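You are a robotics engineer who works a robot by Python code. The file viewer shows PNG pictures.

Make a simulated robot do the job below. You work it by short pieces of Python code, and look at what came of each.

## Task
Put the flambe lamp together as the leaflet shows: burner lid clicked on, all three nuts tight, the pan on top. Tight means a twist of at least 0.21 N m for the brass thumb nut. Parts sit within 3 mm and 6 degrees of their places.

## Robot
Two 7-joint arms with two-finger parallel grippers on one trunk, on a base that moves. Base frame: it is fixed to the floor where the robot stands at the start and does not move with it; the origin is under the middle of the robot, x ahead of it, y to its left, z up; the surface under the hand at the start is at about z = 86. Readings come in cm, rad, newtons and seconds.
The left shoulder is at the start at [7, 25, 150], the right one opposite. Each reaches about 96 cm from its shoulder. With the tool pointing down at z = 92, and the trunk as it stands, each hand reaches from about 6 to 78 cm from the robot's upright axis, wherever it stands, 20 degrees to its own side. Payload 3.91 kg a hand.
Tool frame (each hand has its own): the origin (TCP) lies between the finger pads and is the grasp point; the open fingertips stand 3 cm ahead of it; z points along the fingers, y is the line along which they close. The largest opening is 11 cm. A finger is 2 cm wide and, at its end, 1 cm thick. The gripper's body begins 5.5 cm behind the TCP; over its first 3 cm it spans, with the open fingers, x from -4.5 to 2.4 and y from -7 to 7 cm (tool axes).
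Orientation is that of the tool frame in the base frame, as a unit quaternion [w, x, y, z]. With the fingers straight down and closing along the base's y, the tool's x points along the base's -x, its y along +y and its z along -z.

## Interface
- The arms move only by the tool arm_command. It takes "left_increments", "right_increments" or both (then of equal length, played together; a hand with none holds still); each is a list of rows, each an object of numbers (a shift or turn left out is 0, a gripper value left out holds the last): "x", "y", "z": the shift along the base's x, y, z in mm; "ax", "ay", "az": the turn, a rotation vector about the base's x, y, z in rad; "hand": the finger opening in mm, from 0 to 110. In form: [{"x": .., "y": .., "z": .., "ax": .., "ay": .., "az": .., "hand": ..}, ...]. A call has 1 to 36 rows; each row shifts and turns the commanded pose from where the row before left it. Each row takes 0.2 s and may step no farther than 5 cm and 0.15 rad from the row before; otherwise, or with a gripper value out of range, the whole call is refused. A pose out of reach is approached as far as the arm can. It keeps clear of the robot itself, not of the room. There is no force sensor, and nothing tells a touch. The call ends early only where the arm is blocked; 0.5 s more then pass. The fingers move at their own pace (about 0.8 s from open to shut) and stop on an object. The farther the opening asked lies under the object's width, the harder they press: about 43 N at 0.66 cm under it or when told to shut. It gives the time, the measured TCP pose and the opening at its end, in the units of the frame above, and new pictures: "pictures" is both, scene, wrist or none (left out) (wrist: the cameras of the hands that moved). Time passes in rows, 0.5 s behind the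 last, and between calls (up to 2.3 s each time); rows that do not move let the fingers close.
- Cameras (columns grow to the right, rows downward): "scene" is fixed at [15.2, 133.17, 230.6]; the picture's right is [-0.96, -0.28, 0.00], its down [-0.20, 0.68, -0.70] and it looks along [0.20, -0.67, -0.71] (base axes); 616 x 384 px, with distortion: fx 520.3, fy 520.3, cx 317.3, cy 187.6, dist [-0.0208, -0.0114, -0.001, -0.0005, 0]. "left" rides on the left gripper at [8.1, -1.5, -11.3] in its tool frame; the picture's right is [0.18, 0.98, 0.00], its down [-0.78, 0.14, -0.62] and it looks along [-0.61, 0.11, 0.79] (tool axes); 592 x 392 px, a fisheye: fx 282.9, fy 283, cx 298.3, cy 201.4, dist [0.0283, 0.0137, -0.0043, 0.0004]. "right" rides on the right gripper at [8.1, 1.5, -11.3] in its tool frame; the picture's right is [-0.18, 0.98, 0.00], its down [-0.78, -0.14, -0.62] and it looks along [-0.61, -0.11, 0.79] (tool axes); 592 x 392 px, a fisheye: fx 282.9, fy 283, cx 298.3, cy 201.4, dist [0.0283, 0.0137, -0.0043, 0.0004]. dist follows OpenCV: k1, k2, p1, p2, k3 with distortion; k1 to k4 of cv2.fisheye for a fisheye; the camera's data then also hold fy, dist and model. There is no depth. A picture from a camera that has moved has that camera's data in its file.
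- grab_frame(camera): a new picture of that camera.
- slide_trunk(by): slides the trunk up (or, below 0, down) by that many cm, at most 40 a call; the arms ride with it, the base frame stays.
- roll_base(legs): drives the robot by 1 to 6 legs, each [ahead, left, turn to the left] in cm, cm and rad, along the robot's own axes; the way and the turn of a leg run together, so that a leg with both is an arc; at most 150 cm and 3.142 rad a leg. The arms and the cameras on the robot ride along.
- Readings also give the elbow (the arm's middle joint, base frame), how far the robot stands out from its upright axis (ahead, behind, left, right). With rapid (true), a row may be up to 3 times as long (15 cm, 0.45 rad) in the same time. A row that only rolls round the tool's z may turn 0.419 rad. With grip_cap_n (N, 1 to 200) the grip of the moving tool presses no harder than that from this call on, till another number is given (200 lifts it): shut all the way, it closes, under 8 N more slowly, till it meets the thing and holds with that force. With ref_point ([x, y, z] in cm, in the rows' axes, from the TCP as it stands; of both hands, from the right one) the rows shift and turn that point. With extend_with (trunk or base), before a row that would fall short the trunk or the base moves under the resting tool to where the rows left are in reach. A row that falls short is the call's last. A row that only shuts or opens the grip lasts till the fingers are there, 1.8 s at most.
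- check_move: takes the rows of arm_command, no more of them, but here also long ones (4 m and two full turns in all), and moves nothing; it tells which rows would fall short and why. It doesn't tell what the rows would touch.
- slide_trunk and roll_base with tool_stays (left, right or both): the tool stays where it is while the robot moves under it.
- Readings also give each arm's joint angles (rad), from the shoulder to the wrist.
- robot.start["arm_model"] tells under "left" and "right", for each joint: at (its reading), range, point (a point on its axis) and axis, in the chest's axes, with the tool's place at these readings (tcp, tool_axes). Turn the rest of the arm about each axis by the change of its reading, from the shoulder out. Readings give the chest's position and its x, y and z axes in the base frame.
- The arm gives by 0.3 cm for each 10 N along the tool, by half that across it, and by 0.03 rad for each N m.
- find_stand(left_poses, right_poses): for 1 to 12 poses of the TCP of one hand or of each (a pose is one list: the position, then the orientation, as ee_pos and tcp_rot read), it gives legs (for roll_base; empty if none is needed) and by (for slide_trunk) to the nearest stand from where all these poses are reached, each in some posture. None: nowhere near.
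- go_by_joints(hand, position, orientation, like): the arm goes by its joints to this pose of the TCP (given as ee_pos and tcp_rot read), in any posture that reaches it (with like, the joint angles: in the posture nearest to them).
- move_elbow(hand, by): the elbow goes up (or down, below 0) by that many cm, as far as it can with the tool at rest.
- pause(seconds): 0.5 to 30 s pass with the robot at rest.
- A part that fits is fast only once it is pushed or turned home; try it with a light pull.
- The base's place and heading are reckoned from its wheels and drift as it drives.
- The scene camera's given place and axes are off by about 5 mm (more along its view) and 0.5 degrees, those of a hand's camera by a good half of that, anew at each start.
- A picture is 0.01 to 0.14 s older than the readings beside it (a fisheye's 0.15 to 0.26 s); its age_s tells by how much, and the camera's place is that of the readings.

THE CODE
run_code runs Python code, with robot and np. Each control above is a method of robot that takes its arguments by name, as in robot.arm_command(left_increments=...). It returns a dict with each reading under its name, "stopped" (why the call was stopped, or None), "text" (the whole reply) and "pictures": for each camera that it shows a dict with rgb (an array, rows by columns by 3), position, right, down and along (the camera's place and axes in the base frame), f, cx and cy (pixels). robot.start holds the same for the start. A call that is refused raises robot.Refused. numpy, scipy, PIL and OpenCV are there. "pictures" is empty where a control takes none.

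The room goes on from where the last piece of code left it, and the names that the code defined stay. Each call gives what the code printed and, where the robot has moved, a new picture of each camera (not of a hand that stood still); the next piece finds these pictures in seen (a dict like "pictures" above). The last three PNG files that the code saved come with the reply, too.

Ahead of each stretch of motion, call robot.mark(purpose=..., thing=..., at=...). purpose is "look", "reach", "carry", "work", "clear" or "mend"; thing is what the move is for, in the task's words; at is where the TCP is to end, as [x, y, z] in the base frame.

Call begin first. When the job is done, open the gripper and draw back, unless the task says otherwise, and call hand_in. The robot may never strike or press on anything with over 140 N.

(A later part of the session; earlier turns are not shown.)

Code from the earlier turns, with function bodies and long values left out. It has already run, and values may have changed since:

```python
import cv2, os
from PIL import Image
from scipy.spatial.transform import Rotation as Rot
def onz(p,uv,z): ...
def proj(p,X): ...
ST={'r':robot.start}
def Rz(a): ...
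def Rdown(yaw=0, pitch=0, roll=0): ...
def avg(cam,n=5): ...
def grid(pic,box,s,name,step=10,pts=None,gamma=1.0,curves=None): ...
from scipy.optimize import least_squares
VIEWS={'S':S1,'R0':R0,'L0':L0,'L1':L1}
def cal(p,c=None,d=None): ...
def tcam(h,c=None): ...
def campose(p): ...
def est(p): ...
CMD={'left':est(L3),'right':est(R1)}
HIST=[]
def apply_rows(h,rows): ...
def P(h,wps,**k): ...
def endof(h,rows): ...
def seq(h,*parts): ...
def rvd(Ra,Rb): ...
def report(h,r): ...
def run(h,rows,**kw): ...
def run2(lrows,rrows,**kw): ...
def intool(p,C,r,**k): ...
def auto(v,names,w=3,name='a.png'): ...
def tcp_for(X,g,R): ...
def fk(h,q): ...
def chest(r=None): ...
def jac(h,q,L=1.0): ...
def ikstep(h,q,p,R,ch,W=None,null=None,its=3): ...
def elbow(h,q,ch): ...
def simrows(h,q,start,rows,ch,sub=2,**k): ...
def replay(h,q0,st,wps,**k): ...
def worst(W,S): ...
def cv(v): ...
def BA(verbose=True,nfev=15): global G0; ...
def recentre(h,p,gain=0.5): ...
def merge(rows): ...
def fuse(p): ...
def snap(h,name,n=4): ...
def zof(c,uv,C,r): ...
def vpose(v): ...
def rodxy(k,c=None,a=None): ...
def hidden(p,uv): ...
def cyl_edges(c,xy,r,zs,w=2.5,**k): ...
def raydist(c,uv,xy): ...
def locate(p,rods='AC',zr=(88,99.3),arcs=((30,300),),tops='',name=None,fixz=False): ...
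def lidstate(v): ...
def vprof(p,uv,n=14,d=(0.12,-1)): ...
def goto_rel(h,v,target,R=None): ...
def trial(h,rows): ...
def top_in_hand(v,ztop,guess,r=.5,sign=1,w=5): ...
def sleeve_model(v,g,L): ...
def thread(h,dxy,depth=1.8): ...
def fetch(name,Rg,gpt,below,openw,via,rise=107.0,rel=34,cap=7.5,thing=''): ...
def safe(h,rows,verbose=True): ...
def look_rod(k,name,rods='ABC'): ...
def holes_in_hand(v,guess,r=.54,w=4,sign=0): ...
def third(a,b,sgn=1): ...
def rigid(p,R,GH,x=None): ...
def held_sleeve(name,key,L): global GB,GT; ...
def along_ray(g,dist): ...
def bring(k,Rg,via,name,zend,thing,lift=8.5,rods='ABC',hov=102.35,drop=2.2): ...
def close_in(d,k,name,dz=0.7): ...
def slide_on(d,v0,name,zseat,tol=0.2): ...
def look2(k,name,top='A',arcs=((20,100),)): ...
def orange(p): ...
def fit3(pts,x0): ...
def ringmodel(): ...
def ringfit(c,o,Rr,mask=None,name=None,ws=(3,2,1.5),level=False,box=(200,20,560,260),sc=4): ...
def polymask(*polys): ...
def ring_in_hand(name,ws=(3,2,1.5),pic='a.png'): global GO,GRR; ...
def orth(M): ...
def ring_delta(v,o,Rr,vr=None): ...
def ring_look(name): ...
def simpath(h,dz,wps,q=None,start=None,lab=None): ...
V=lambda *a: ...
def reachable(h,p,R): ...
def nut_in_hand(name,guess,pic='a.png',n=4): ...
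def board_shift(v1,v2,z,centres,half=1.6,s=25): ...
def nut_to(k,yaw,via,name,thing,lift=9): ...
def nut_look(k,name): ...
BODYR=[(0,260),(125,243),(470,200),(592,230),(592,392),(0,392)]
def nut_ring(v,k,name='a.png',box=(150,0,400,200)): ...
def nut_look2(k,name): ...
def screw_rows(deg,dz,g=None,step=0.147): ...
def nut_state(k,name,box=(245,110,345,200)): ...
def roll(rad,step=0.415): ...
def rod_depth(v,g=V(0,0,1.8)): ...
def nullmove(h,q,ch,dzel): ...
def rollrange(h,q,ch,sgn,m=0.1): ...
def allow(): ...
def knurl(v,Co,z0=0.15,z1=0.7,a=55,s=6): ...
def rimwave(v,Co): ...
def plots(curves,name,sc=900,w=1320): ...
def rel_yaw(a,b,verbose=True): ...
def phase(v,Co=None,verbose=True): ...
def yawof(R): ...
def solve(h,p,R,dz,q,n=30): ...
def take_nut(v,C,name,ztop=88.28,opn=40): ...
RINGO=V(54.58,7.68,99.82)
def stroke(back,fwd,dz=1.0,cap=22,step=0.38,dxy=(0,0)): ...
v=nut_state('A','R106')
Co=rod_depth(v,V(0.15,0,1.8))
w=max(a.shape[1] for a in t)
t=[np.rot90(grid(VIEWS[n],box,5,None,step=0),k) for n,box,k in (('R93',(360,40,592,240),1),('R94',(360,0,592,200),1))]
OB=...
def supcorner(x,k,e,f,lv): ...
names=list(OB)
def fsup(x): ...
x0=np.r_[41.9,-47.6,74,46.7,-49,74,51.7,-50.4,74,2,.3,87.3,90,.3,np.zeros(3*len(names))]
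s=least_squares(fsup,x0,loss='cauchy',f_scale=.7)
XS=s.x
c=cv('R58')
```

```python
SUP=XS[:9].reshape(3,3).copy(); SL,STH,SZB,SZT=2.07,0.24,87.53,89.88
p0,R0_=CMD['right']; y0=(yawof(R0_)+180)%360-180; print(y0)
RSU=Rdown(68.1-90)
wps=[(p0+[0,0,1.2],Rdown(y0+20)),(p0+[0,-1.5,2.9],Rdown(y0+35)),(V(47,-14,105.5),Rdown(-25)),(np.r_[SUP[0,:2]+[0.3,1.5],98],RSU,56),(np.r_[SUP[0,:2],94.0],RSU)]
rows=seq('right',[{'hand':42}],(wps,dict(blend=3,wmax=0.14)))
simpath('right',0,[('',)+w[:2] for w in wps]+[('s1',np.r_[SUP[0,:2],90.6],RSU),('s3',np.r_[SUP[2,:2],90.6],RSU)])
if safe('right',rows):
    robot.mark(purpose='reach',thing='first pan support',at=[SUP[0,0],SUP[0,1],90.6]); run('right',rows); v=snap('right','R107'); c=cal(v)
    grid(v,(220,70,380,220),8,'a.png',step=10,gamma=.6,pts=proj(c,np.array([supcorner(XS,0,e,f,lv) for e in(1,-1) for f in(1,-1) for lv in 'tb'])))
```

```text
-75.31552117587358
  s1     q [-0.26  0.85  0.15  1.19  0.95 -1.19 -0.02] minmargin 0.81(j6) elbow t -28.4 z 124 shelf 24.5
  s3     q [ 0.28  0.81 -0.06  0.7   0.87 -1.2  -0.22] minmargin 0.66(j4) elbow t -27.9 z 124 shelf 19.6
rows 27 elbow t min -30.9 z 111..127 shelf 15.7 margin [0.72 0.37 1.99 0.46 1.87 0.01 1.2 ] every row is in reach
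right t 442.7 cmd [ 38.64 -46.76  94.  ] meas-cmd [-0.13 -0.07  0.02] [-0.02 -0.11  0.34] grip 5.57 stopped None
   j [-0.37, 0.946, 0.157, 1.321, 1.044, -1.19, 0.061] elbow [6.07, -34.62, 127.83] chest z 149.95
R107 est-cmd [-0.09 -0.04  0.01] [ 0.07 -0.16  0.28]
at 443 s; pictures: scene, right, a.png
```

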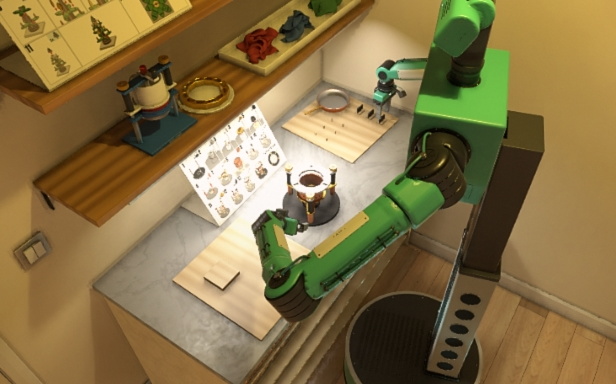

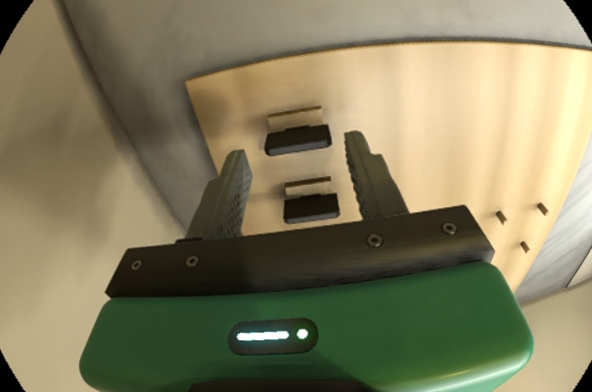

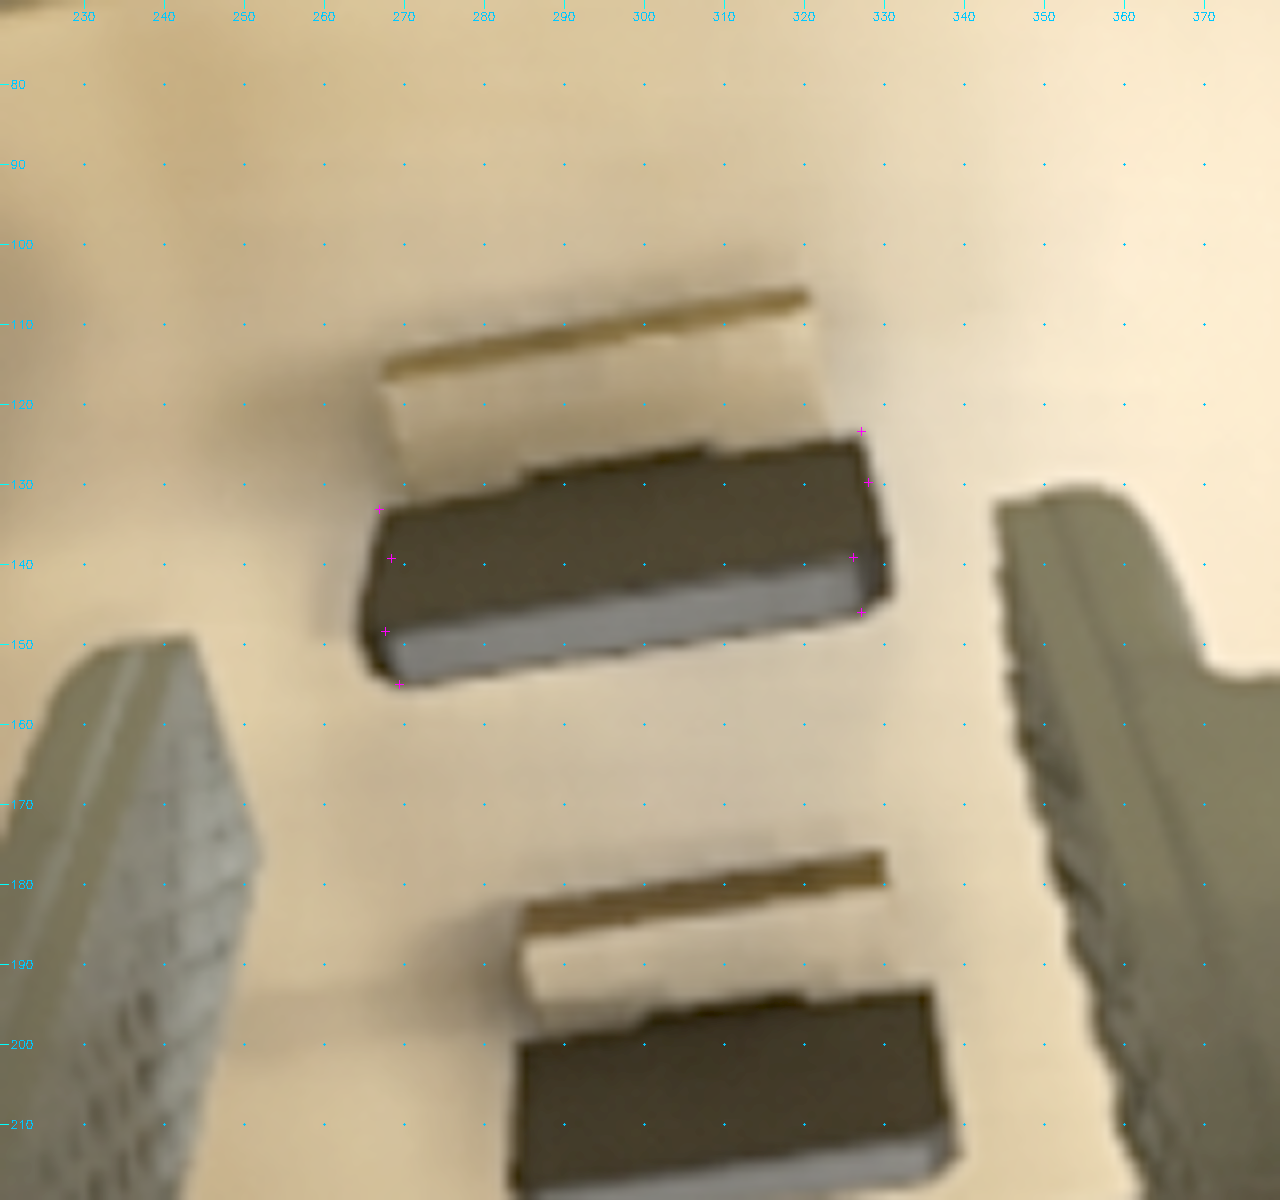

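```python
def platemodel(tl=0.8,tw=0.75,tenon=True):
    """edges of a support in its own frame: x toward the camera, y along it, z down from its top"""
    H=SZT-SZB; S=[]
    S.append(('far',(-STH,-1.7,0),(-STH,1.7,0))); S.append(('near',(STH,-1.7,0),(STH,1.7,0)))
    S.append(('b-',(STH,-1.85,H),(STH,-1.05,H))); S.append(('b+',(STH,1.05,H),(STH,1.85,H)))
    S.append(('e-',(STH-.05,-SL+.27,0),(-STH+.05,-SL+.27,0))); S.append(('e+',(STH-.05,SL-.27,0),(-STH+.05,SL-.27,0)))
    if tenon: S+= [('tb',(STH,-tw+.2,H+tl),(STH,tw-.2,H+tl)),('t-',(STH,-tw,H+.2),(STH,-tw,H+tl-.2)),('t+',(STH,tw,H+.2),(STH,tw,H+tl-.2))]
    return S
def take_support(v,k,name):
    p,R=v['tcp']; dd=np.r_[SUP[k,:2]+DS-p[:2],SZB+3.08-p[2]]; print(dd); p0,Rc=CMD['right']
    rows=seq('right',([(p0+[dd[0],dd[1],-0.6],Rc,54),(p0+dd,Rc)],dict(vmax=1.2,blend=0.5)),[{'x':0},{'hand':0},{'x':0}])
    r=run('right',rows,grip_cap_n=7.5); v=snap('right',name); p,R=v['tcp']; print('top expected in hand',R.T@(np.r_[SUP[k,:2]+DS,SZT]-p))
    grid(v,(240,110,360,215),8,'a.png',step=10,gamma=.6); return v
DS=np.array([0.02,-0.01]); v=take_support(v,0,'R108')
```

```text
[ 0.11  0.03 -3.4 ]
right t 445.9 cmd [ 38.75 -46.73  90.6 ] meas-cmd [-0.16  0.08  0.03] [ 0.05 -0.36  0.22] grip 4.13 stopped None
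   j [-0.293, 0.901, 0.096, 1.225, 1.014, -1.143, 0.016] elbow [7.69, -33.39, 125.8] chest z 149.95
R108 est-cmd [-0.04  0.03 -0.04] [ 0.11 -0.37  0.29]
top expected in hand [ 0.02 -0.08  0.68]
at 446 s; pictures: scene, right, a.png
```

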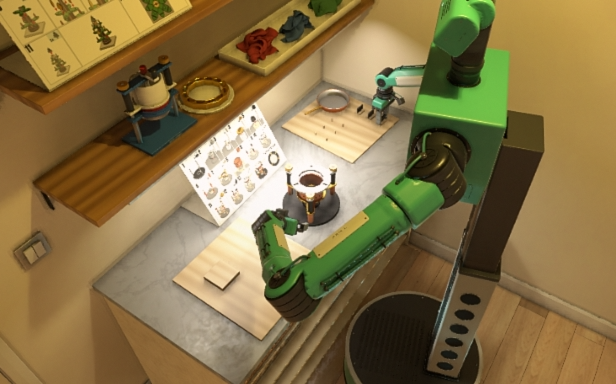

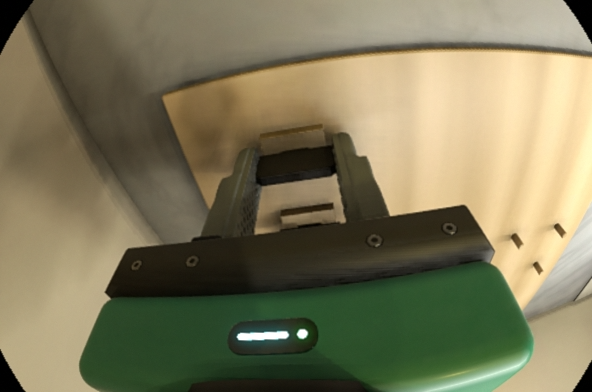

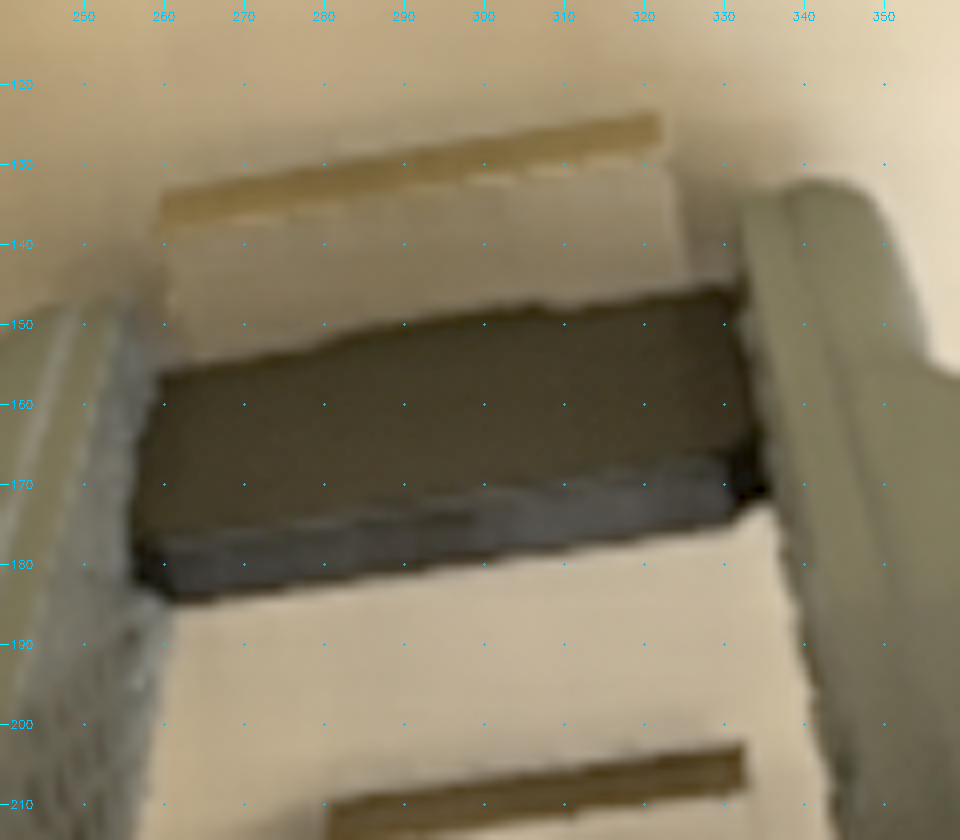

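```python
RANG=-14.9; GS=V(0.0,0.0,0.68); TL=0.85
def slotpos(a,o=None,ang_=None): 
    o=RINGO if o is None else o; return o+5.87*V(np.cos(np.radians(a)),np.sin(np.radians(a)),0)
def carry_support(a,yaw,via,name,thing):
    p0,R0_=CMD['right']; Rg=Rdown(yaw); tg=tcp_for(slotpos(a)+[0,0,0.75],GS+[0,0,SZT-SZB+TL],Rg)
    rows=seq('right',[{'z':4},{'z':9}],([(p0+[0,0,7],R0_)]+via+[(tg+[0,0,2.0],Rg)],dict(blend=3.5,wmax=0.14)),[{'z':-9},{'z':-7},{'z':-4}])
    if not safe('right',rows): return None
    robot.mark(purpose='carry',thing=thing,at=[tg[0],tg[1],102.9]); run('right',rows); v=snap('right',name)
    grid(v,(240,95,360,215),8,'a.png',step=10,gamma=.6); vl=avg('left'); VIEWS[name+'L']=vl; u=proj(cal(vl),slotpos(a)+[0,0,1.5])[0]
    grid(vl,(u[0]-30,u[1]-22,u[0]+30,u[1]+28),14,'b.png',step=5,gamma=.8); return v
v=carry_support(RANG+300,RANG+30,[(V(50,-14,106.3),Rdown(3))],'R109','first pan support into its slot')
```

```text
rows 24 elbow t min -32.6 z 117..130 shelf 11.0 margin [0.71 0.91 1.93 0.55 1.8  0.17 2.55] every row is in reach
right t 451.6 cmd [ 56.11   2.01 104.45] meas-cmd [-0.08  0.07 -0.07] [ 0.05 -0.34  0.07] grip 4.15 stopped None
   j [0.356, 0.511, -0.635, 1.822, 0.625, -1.777, 0.426] elbow [27.11, -20.49, 117.31] chest z 149.99
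R109 est-cmd [-0.03  0.03 -0.11] [ 0.03 -0.27  0.05]
at 452 s; pictures: scene, right, a.png, b.png
```

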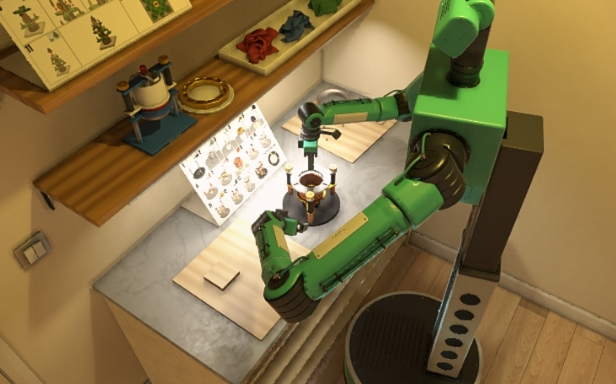

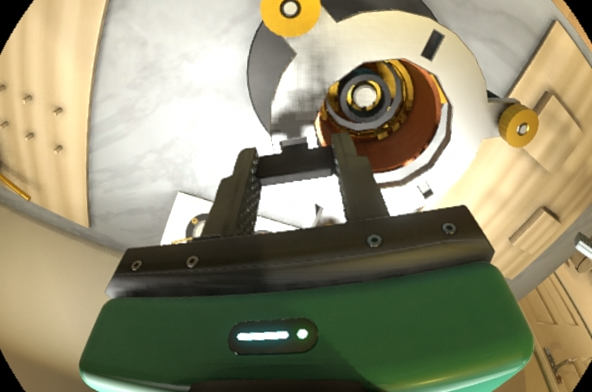

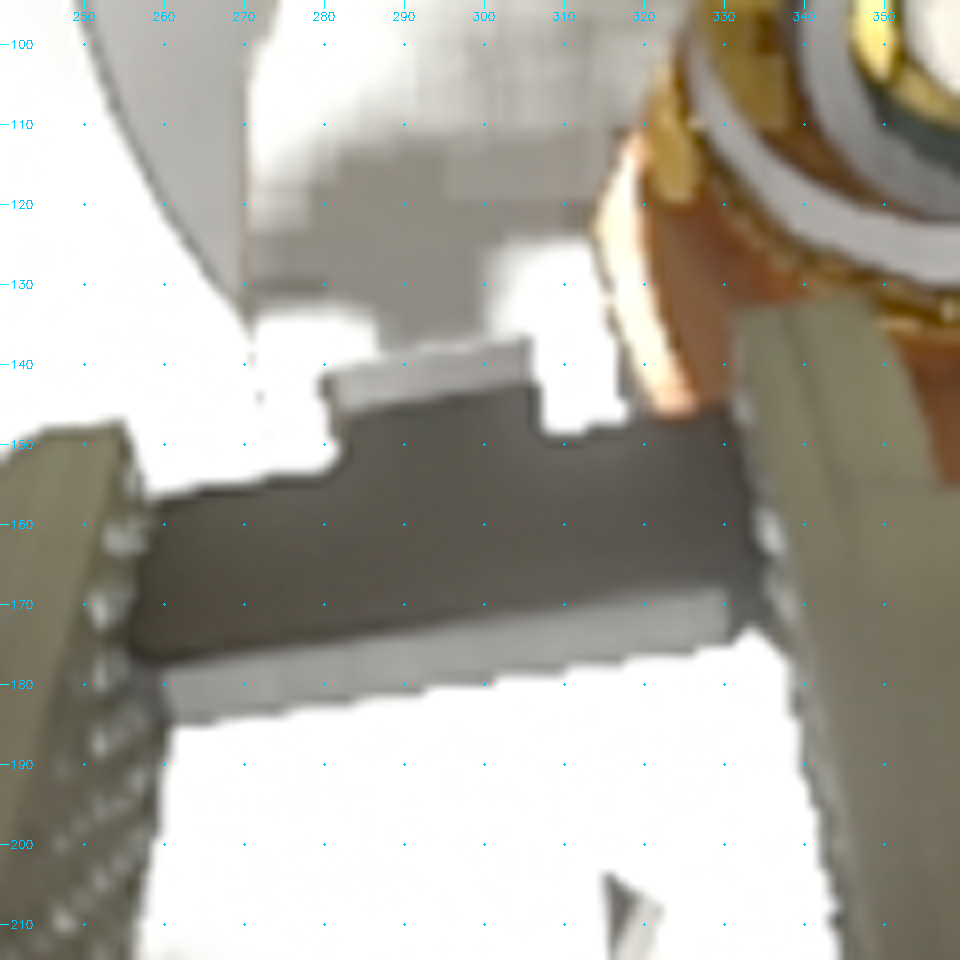

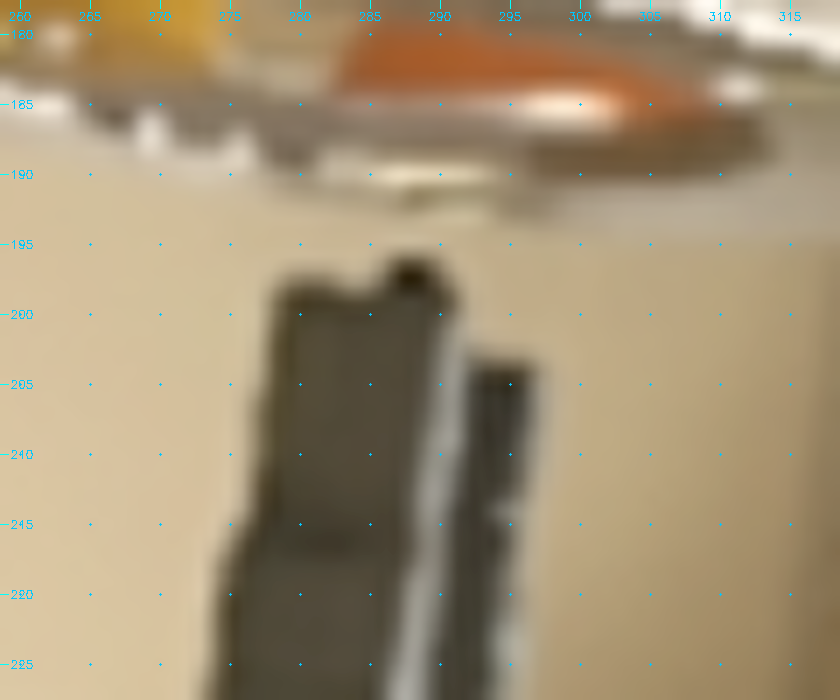

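```python
MASKS=polymask(BODYR,[(205,235),(235,145),(260,142),(330,128),(360,128),(395,215)],[(255,0),(325,0),(325,45),(255,45)],[(492,100),(545,100),(545,152),(492,152)])
tc=tcam('right')
def plate_in_hand(top_far,top_near,shoulder,tip,z0=0.68):
    """picked pixel pairs (left,right) -> x offset, depth and tenon from the hand camera"""
    H=SZT-SZB
    def pts(y):
        x0,y0_,z0_,pit,yaw,tl,tw=y; Q=Rot.from_euler('yz',[pit,yaw],degrees=True).as_matrix()
        L=[(-STH,-SL+.27,0),(-STH,SL-.27,0),(STH,-SL+.27,0),(STH,SL-.27,0),(STH,-tw,H),(STH,tw,H),(STH,-tw,H+tl),(STH,tw,H+tl)]
        return (Q@np.array(L).T).T+[x0,y0_,z0_],Q
    U=np.array([top_far,top_near,shoulder,tip],float).reshape(-1,2)
    f=lambda y:np.r_[(proj(tc,pts(y)[0])-U).ravel()/0.35,(y[2]-z0)/0.08,y[3]/1.0]
    s=least_squares(f,[0,0,z0,0,0,.85,.75]); y=s.x; print('plate x,y,z,pitch,yaw,tenon len,half width',y,np.abs(s.fun).max().round(1))
    Q=pts(y)[1]; return y[:3]+Q@[0,0,H+y[5]],y
GTP,yy=plate_in_hand([(260.7,185.2),(331,175.3)],[(259.5,177.7),(330.3,167.7)],[(282,153.3),(307.3,149.3)],[(281.7,146.3),(306.7,142.0)]); print('tenon tip in hand',GTP)
def slot_delta(v,a,corners=None,mask=None,name='a.png'):
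    c=cal(v); p,R=v['tcp']; o,Rr=ringfit(c,RINGO,Rz(RANG),mask=mask or MASKS,name=name,ws=(4,2,1.5),level=True,box=(200,0,560,230),sc=4)
    an=np.degrees(np.arctan2(Rr[1,0],Rr[0,0])); s_=slotpos(a-RANG+an,o); tip=p+R@GTP; d=s_-tip
    print('slot',s_,'tip',tip,'delta',d,'in tool',R.T@d,'yaw off',(a-RANG+an-90-yawof(R)+90)%180-90)
    if corners is not None:
        X=onz(c,corners,o[2]); m=X.mean(0)-R[:,0]*0.36; print('from slot corners: length',np.linalg.norm(X[0]-X[1]).round(2),'delta',m-tip,'in tool',R.T@(m-tip))
    return d
d=slot_delta(v,RANG+300,[(279.3,141.3),(305.7,136.8)])
```

```text
plate x,y,z,pitch,yaw,tenon len,half width [ 0.1  -0.04  0.63 -0.92  0.64  0.89  0.74] 2.2
tenon tip in hand [ 0.05 -0.04  3.87]
ring o [54.6   7.56 99.8 ] rot [0.   0.   0.19] n 155 med 0.39
slot [56.15  1.89 99.8 ] tip [ 56.06   1.99 100.47] delta [ 0.09 -0.1  -0.66] in tool [-0.06 -0.12  0.66] yaw off 0.147886409271905
from slot corners: length 1.66 delta [ 0.11 -0.11 -0.66] in tool [-0.07 -0.14  0.66]
at 452 s; pictures: a.png
```

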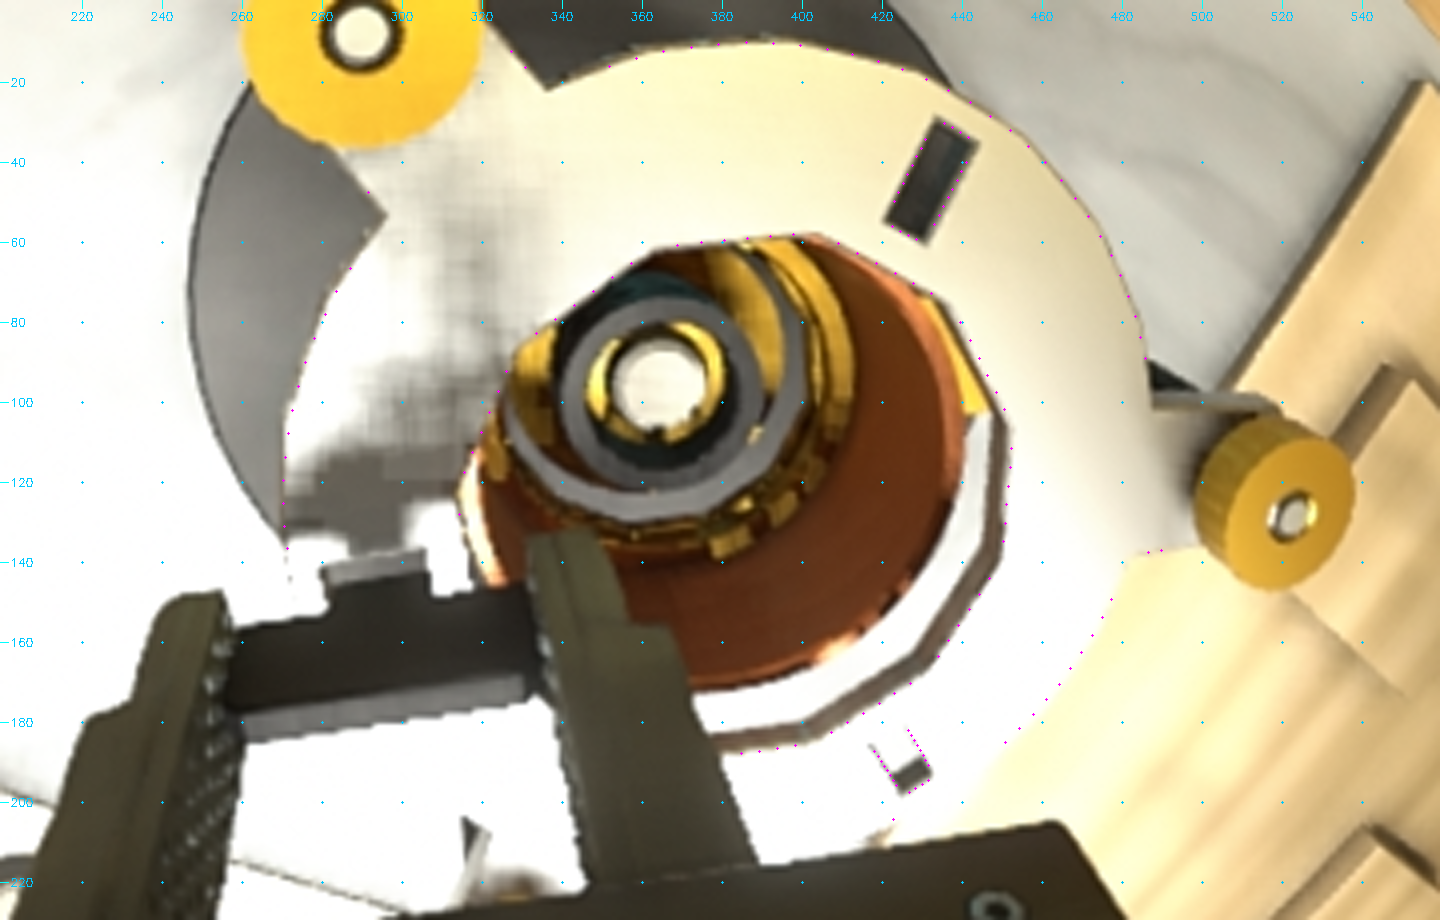

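```python
def sup_look(a,name,mask=None):
    v=snap('right',name); d=slot_delta(v,a,name=None,mask=mask); c=cal(v)
    grid(v,(265,125,325,170),16,'a.png',step=5,gamma=.7); vl=avg('left'); VIEWS[name+'L']=vl; u=proj(cal(vl),slotpos(a)+[0,0,1.5])[0]
    grid(vl,(u[0]-30,u[1]-22,u[0]+30,u[1]+28),14,'b.png',step=5,gamma=.8); return v,d
run('right',[{'x':0.7,'y':-0.9,'z':-1.5},{'z':-2},{'z':-1.3}]); v,d=sup_look(RANG+300,'R110')
```

```text
right t 452.6 cmd [ 56.18   1.92 103.97] meas-cmd [-0.04  0.02 -0.04] [ 0.03 -0.23  0.07] grip 4.15 stopped None
   j [0.353, 0.511, -0.637, 1.813, 0.621, -1.766, 0.421] elbow [26.31, -20.32, 117.17] chest z 149.99
R110 est-cmd [-0.05  0.02 -0.15] [ 0.01 -0.21  0.08]
ring o [54.55  7.62 99.76] rot [0.   0.   0.22] n 154 med 0.47
slot [56.1   1.96 99.76] tip [56.11  1.89 99.95] delta [-0.01  0.07 -0.19] in tool [-0.01  0.07  0.19] yaw off 0.14383016472578447
at 453 s; pictures: scene, right, a.png, b.png
```

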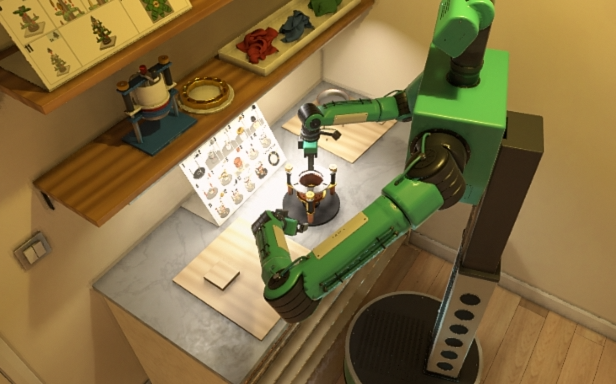

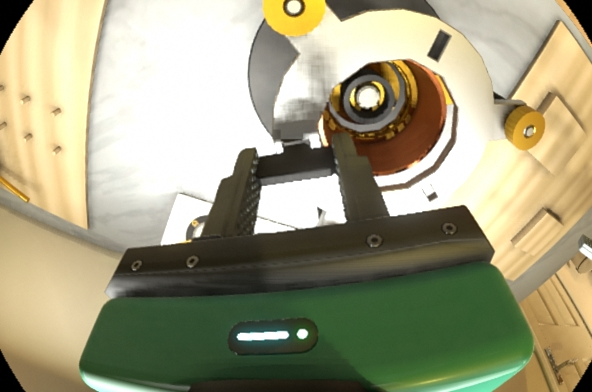

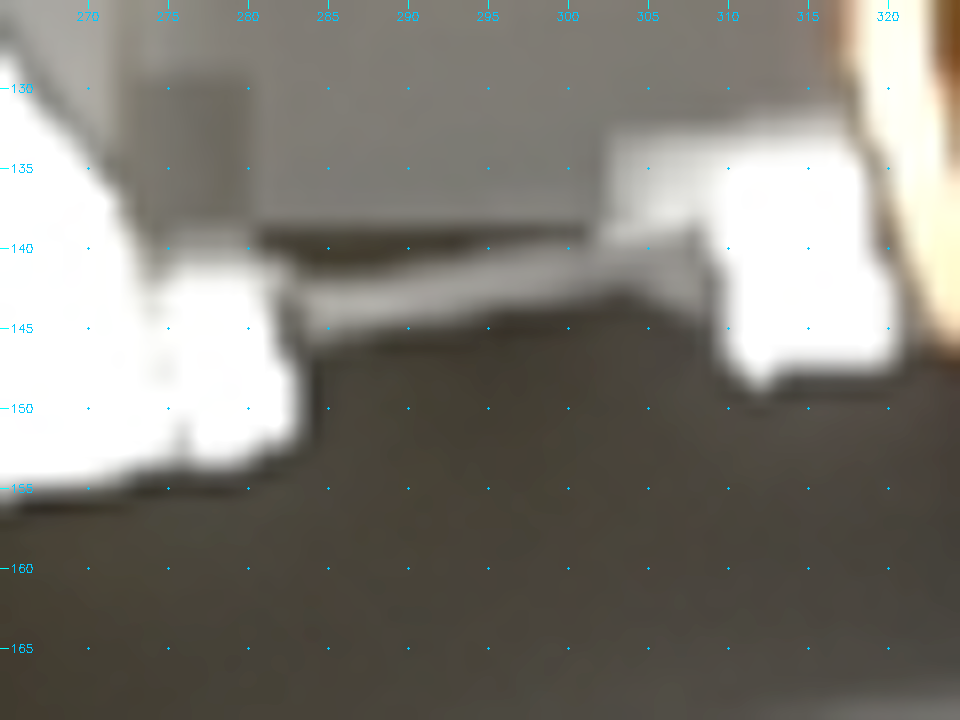

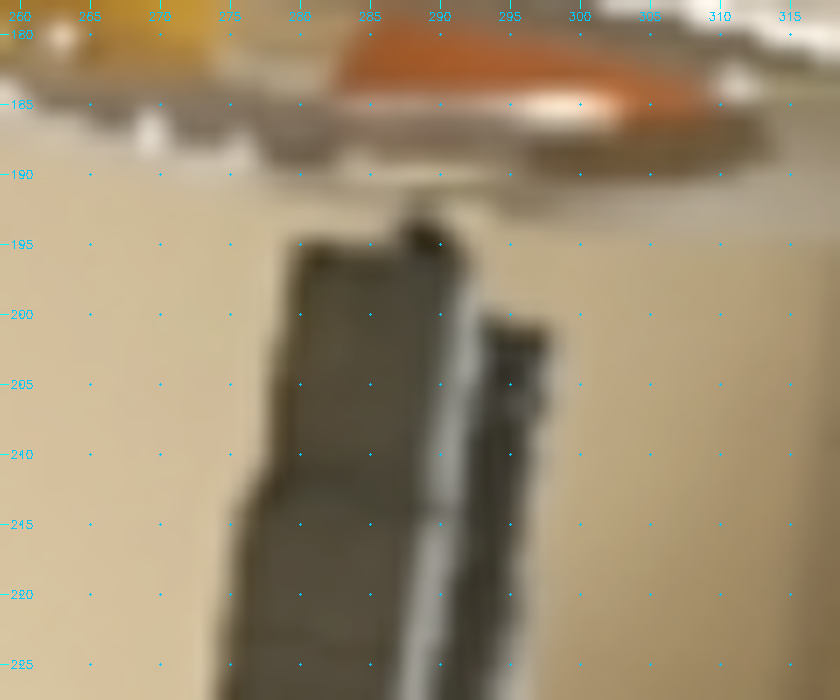

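```python
run('right',[{'x':-0.1,'y':0.45,'z':-0.8},{'z':-1.5},{'z':-2},{'z':-3},{'z':-2.5},{'z':-1.7}]); v,d=sup_look(RANG+300,'R111')
grid(v,(240,110,360,215),8,'a.png',step=10,gamma=.6)
```

```text
right t 454.0 cmd [ 56.17   1.97 102.82] meas-cmd [0.09 0.01 0.03] [ 0.16 -0.33  0.07] grip 4.15 stopped None
   j [0.344, 0.508, -0.644, 1.794, 0.611, -1.74, 0.415] elbow [26.45, -20.09, 116.91] chest z 149.99
R111 est-cmd [ 0.1   0.06 -0.04] [ 0.14 -0.35  0.08]
ring o [54.65  7.65 99.8 ] rot [0.  0.  0.2] n 145 med 0.45
slot [56.2   1.99 99.8 ] tip [56.25  1.99 98.9 ] delta [-0.05 -0.    0.89] in tool [ 0.05  0.01 -0.9 ] yaw off 0.11692811979332873
at 454 s; pictures: scene, right, b.png, a.png
```

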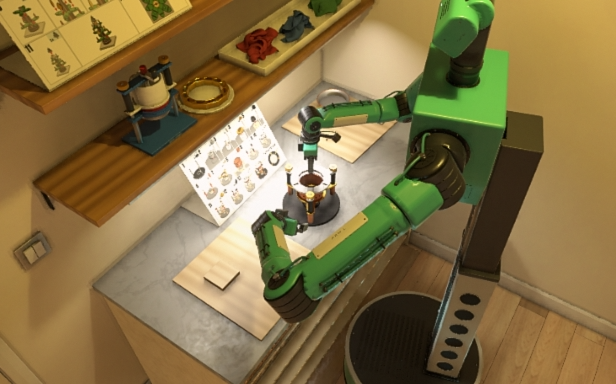

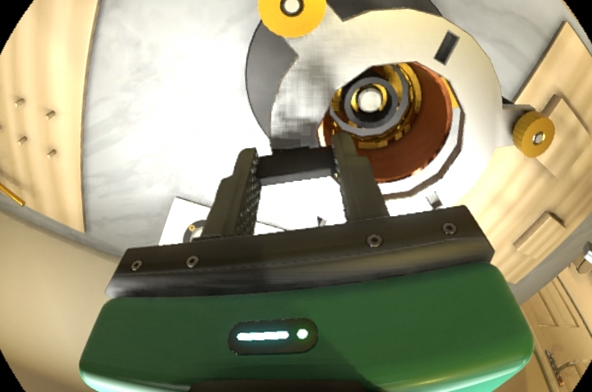

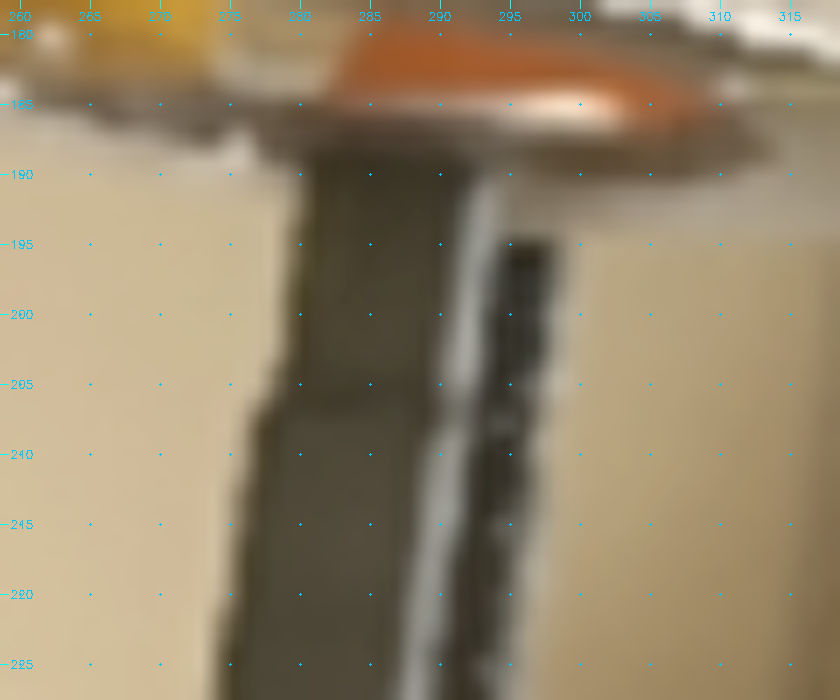

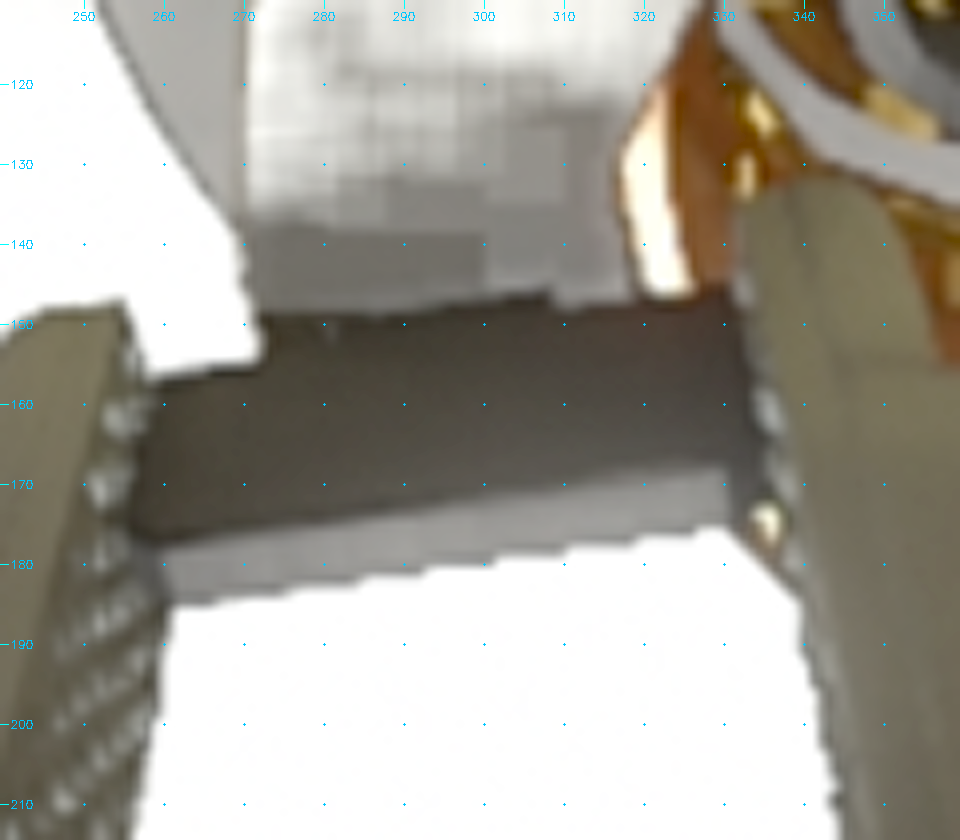

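```python
import inspect
print(DS,SZB,SZT,GS,TL,STH,SL,RSU)
v=snap('right','R112'); grid(v,(200,60,400,260),5,'a.png',step=10,gamma=.7)
vl=avg('left'); grid(vl,(150,60,450,330),3,'b.png',step=20,gamma=.8)
vs=avg('scene'); grid(vs,(0,0,616,384),2,'c.png',step=0)
print(ST['r']['right_joint angles'], HIST[-12:])
```

```text
[ 0.02 -0.01] 87.53 89.88 [0.   0.   0.68] 0.85 0.24 2.07 [[-0.93  0.37  0.  ]
 [ 0.37  0.93  0.  ]
 [ 0.    0.   -1.  ]]
R112 est-cmd [ 0.1   0.06 -0.04] [ 0.14 -0.35  0.08]
[0.344, 0.508, -0.644, 1.794, 0.611, -1.74, 0.415] ['R101', 'R102', 'R103', 'R104', 'R105', 'R106', 'R107', 'R108', 'R109', 'R110', 'R111', 'R112']
at 454 s; pictures: a.png, b.png, c.png
```

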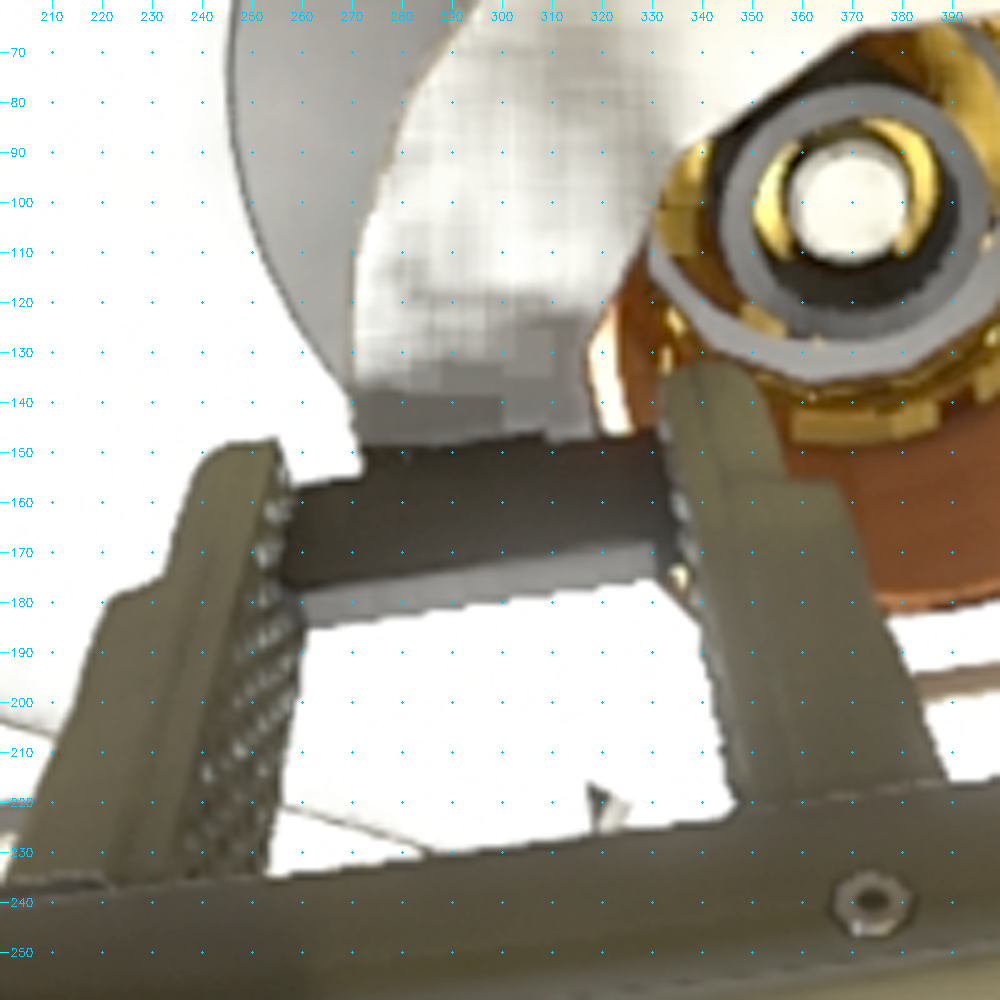

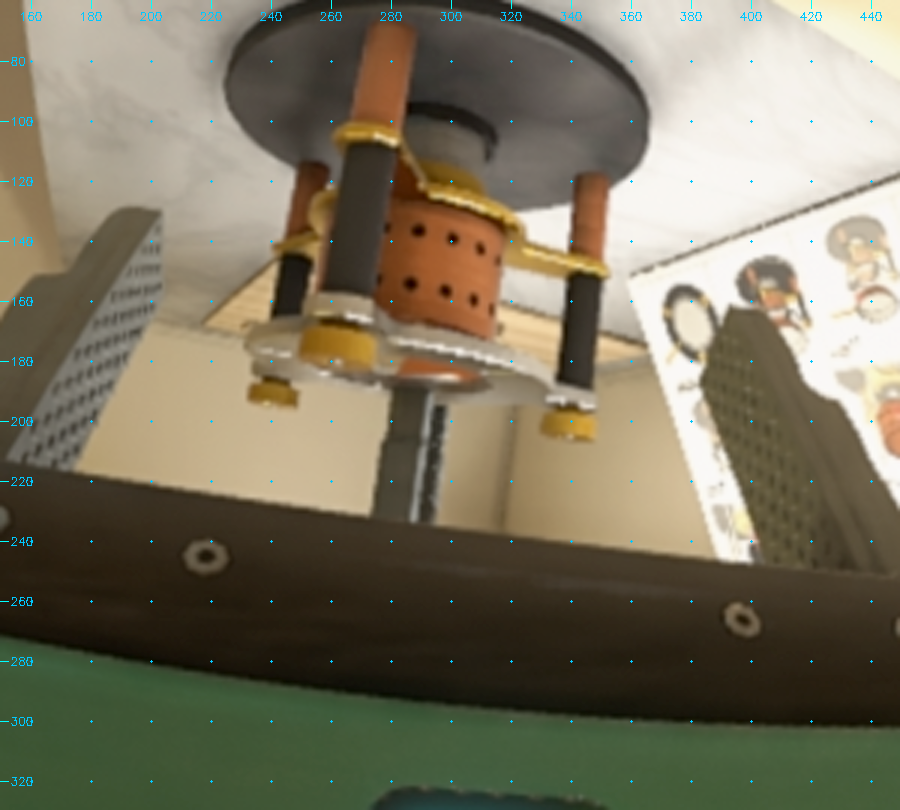

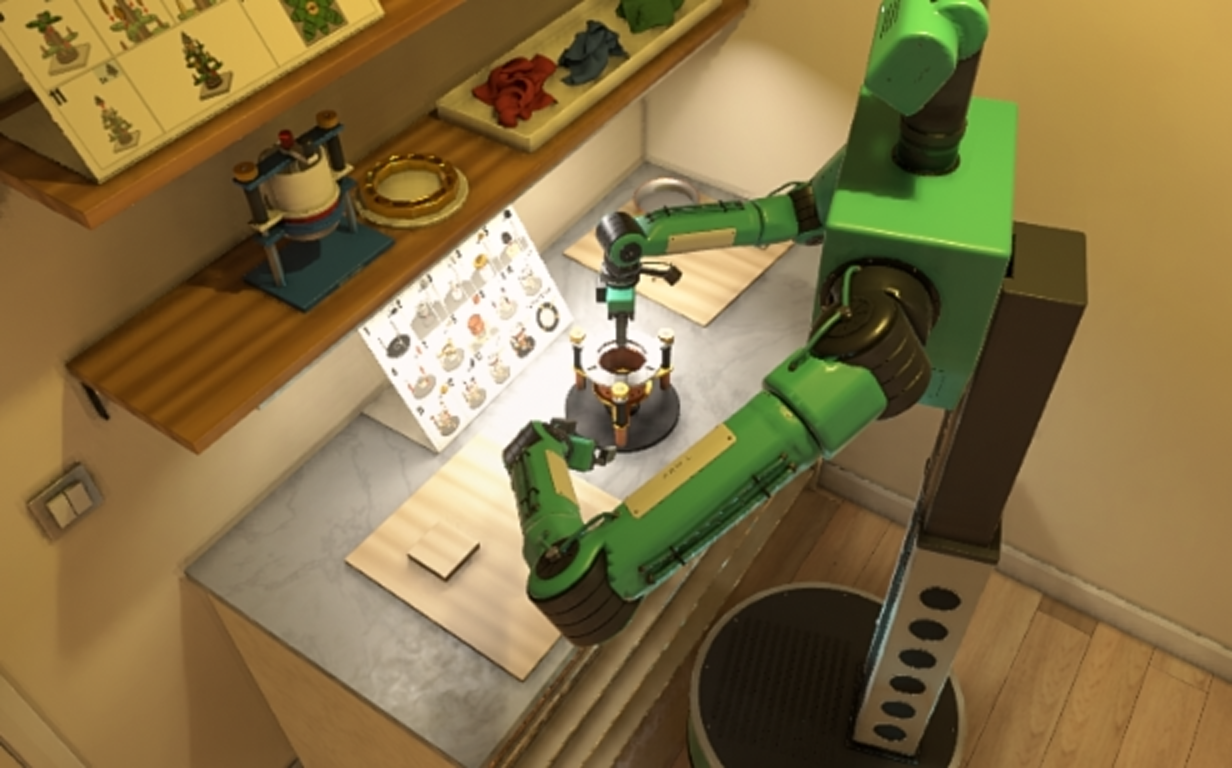

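```python
robot.mark(purpose='work',thing='first pan support, pressed home in its slot',at=[56.17,1.97,102.68])
r=run('right',[{'z':-0.8},{'z':-0.7},{'x':0}]); v=snap('right','R113'); d=slot_delta(v,RANG+300,name=None)
grid(v,(240,110,360,215),8,'a.png',step=10,gamma=.6)
p0,R0_=CMD['right']
hov=V(SUP[1,0],SUP[1,1],94)
rows=seq('right',[{'hand':54},{'z':6},{'z':16}],([(p0+[0,0,5.5],R0_,54),(V(50,-16,105),Rdown(0),56),(hov+[0,0,4],RSU),(hov,RSU)],dict(blend=4,wmax=0.14)))
print(safe('right',rows))
```

```text
right t 454.7 cmd [ 56.17   1.97 102.67] meas-cmd [0.08 0.   0.18] [ 0.17 -0.44  0.07] grip 4.15 stopped None
   j [0.344, 0.508, -0.644, 1.794, 0.611, -1.738, 0.414] elbow [26.45, -20.09, 116.91] chest z 149.99
R113 est-cmd [0.09 0.05 0.11] [ 0.16 -0.43  0.08]
ring o [54.65  7.65 99.85] rot [0.   0.   0.22] n 148 med 0.47
slot [56.2   1.99 99.85] tip [56.25  1.99 98.9 ] delta [-0.05  0.    0.95] in tool [ 0.04  0.02 -0.95] yaw off 0.13903244263144643
rows 22 elbow t min -31.3 z 117..129 shelf 10.6 margin [0.92 0.91 1.92 0.57 1.8  0.15 2.54] every row is in reach
True
at 455 s; pictures: scene, a.png
```

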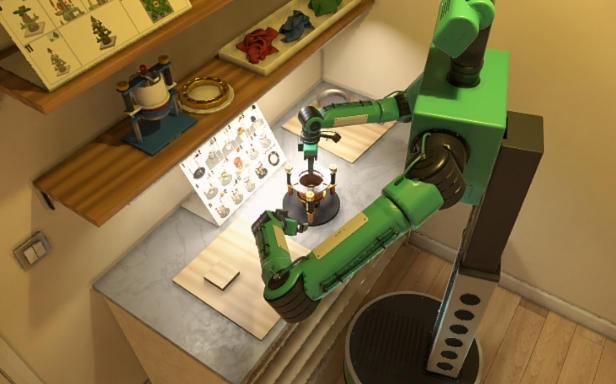

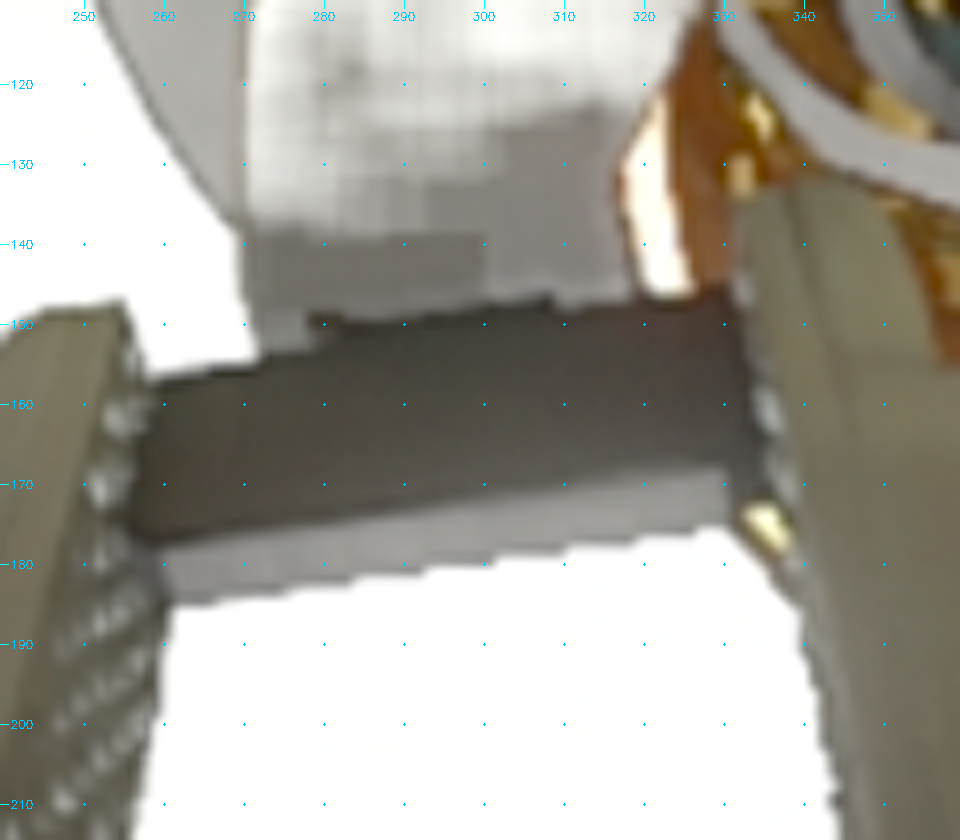

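```python
robot.mark(purpose='clear',thing='first pan support',at=list(p0+[0,0,4]))
run('right',rows[:3]) if False else None
robot.mark(purpose='reach',thing='second pan support',at=[SUP[1,0],SUP[1,1],90.6])
r=run('right',rows); v=snap('right','R114'); c=cal(v)
u=proj(c,V(SUP[1,0],SUP[1,1],SZT))[0]
def plate_pts(k):
    a=np.radians(SUP[k,2]); e=V(np.cos(a),np.sin(a),0); n=V(-np.sin(a),np.cos(a),0); o=V(SUP[k,0]+DS[0],SUP[k,1]+DS[1],SZT)
    return np.array([o+s1*(SL-.27)*e+s2*STH*n for s1 in(-1,1) for s2 in(-1,1)]+[o+s1*SL*e+s2*STH*n+[0,0,SZB-SZT] for s1 in(-1,1) for s2 in(-1,1)])
grid(v,(u[0]-55,u[1]-45,u[0]+55,u[1]+45),9,'a.png',step=10,gamma=.7,pts=proj(c,plate_pts(1)))
vl=avg('left'); grid(vl,(220,150,370,235),6,'b.png',step=10,gamma=.8)
vs=avg('scene'); grid(vs,(275,150,355,230),10,'c.png',step=10)
```

```text
right t 460.3 cmd [ 44.05 -48.93  94.  ] meas-cmd [ 0.05  0.14 -0.04] [-0.2  -0.43  0.34] grip 5.63 stopped None
   j [-0.115, 0.948, 0.016, 1.141, 1.03, -1.222, 0.002] elbow [12.21, -34.28, 126.27] chest z 149.91
R114 est-cmd [ 0.07  0.16 -0.06] [-0.15 -0.38  0.24]
at 460 s; pictures: scene, right, a.png, b.png, c.png
```

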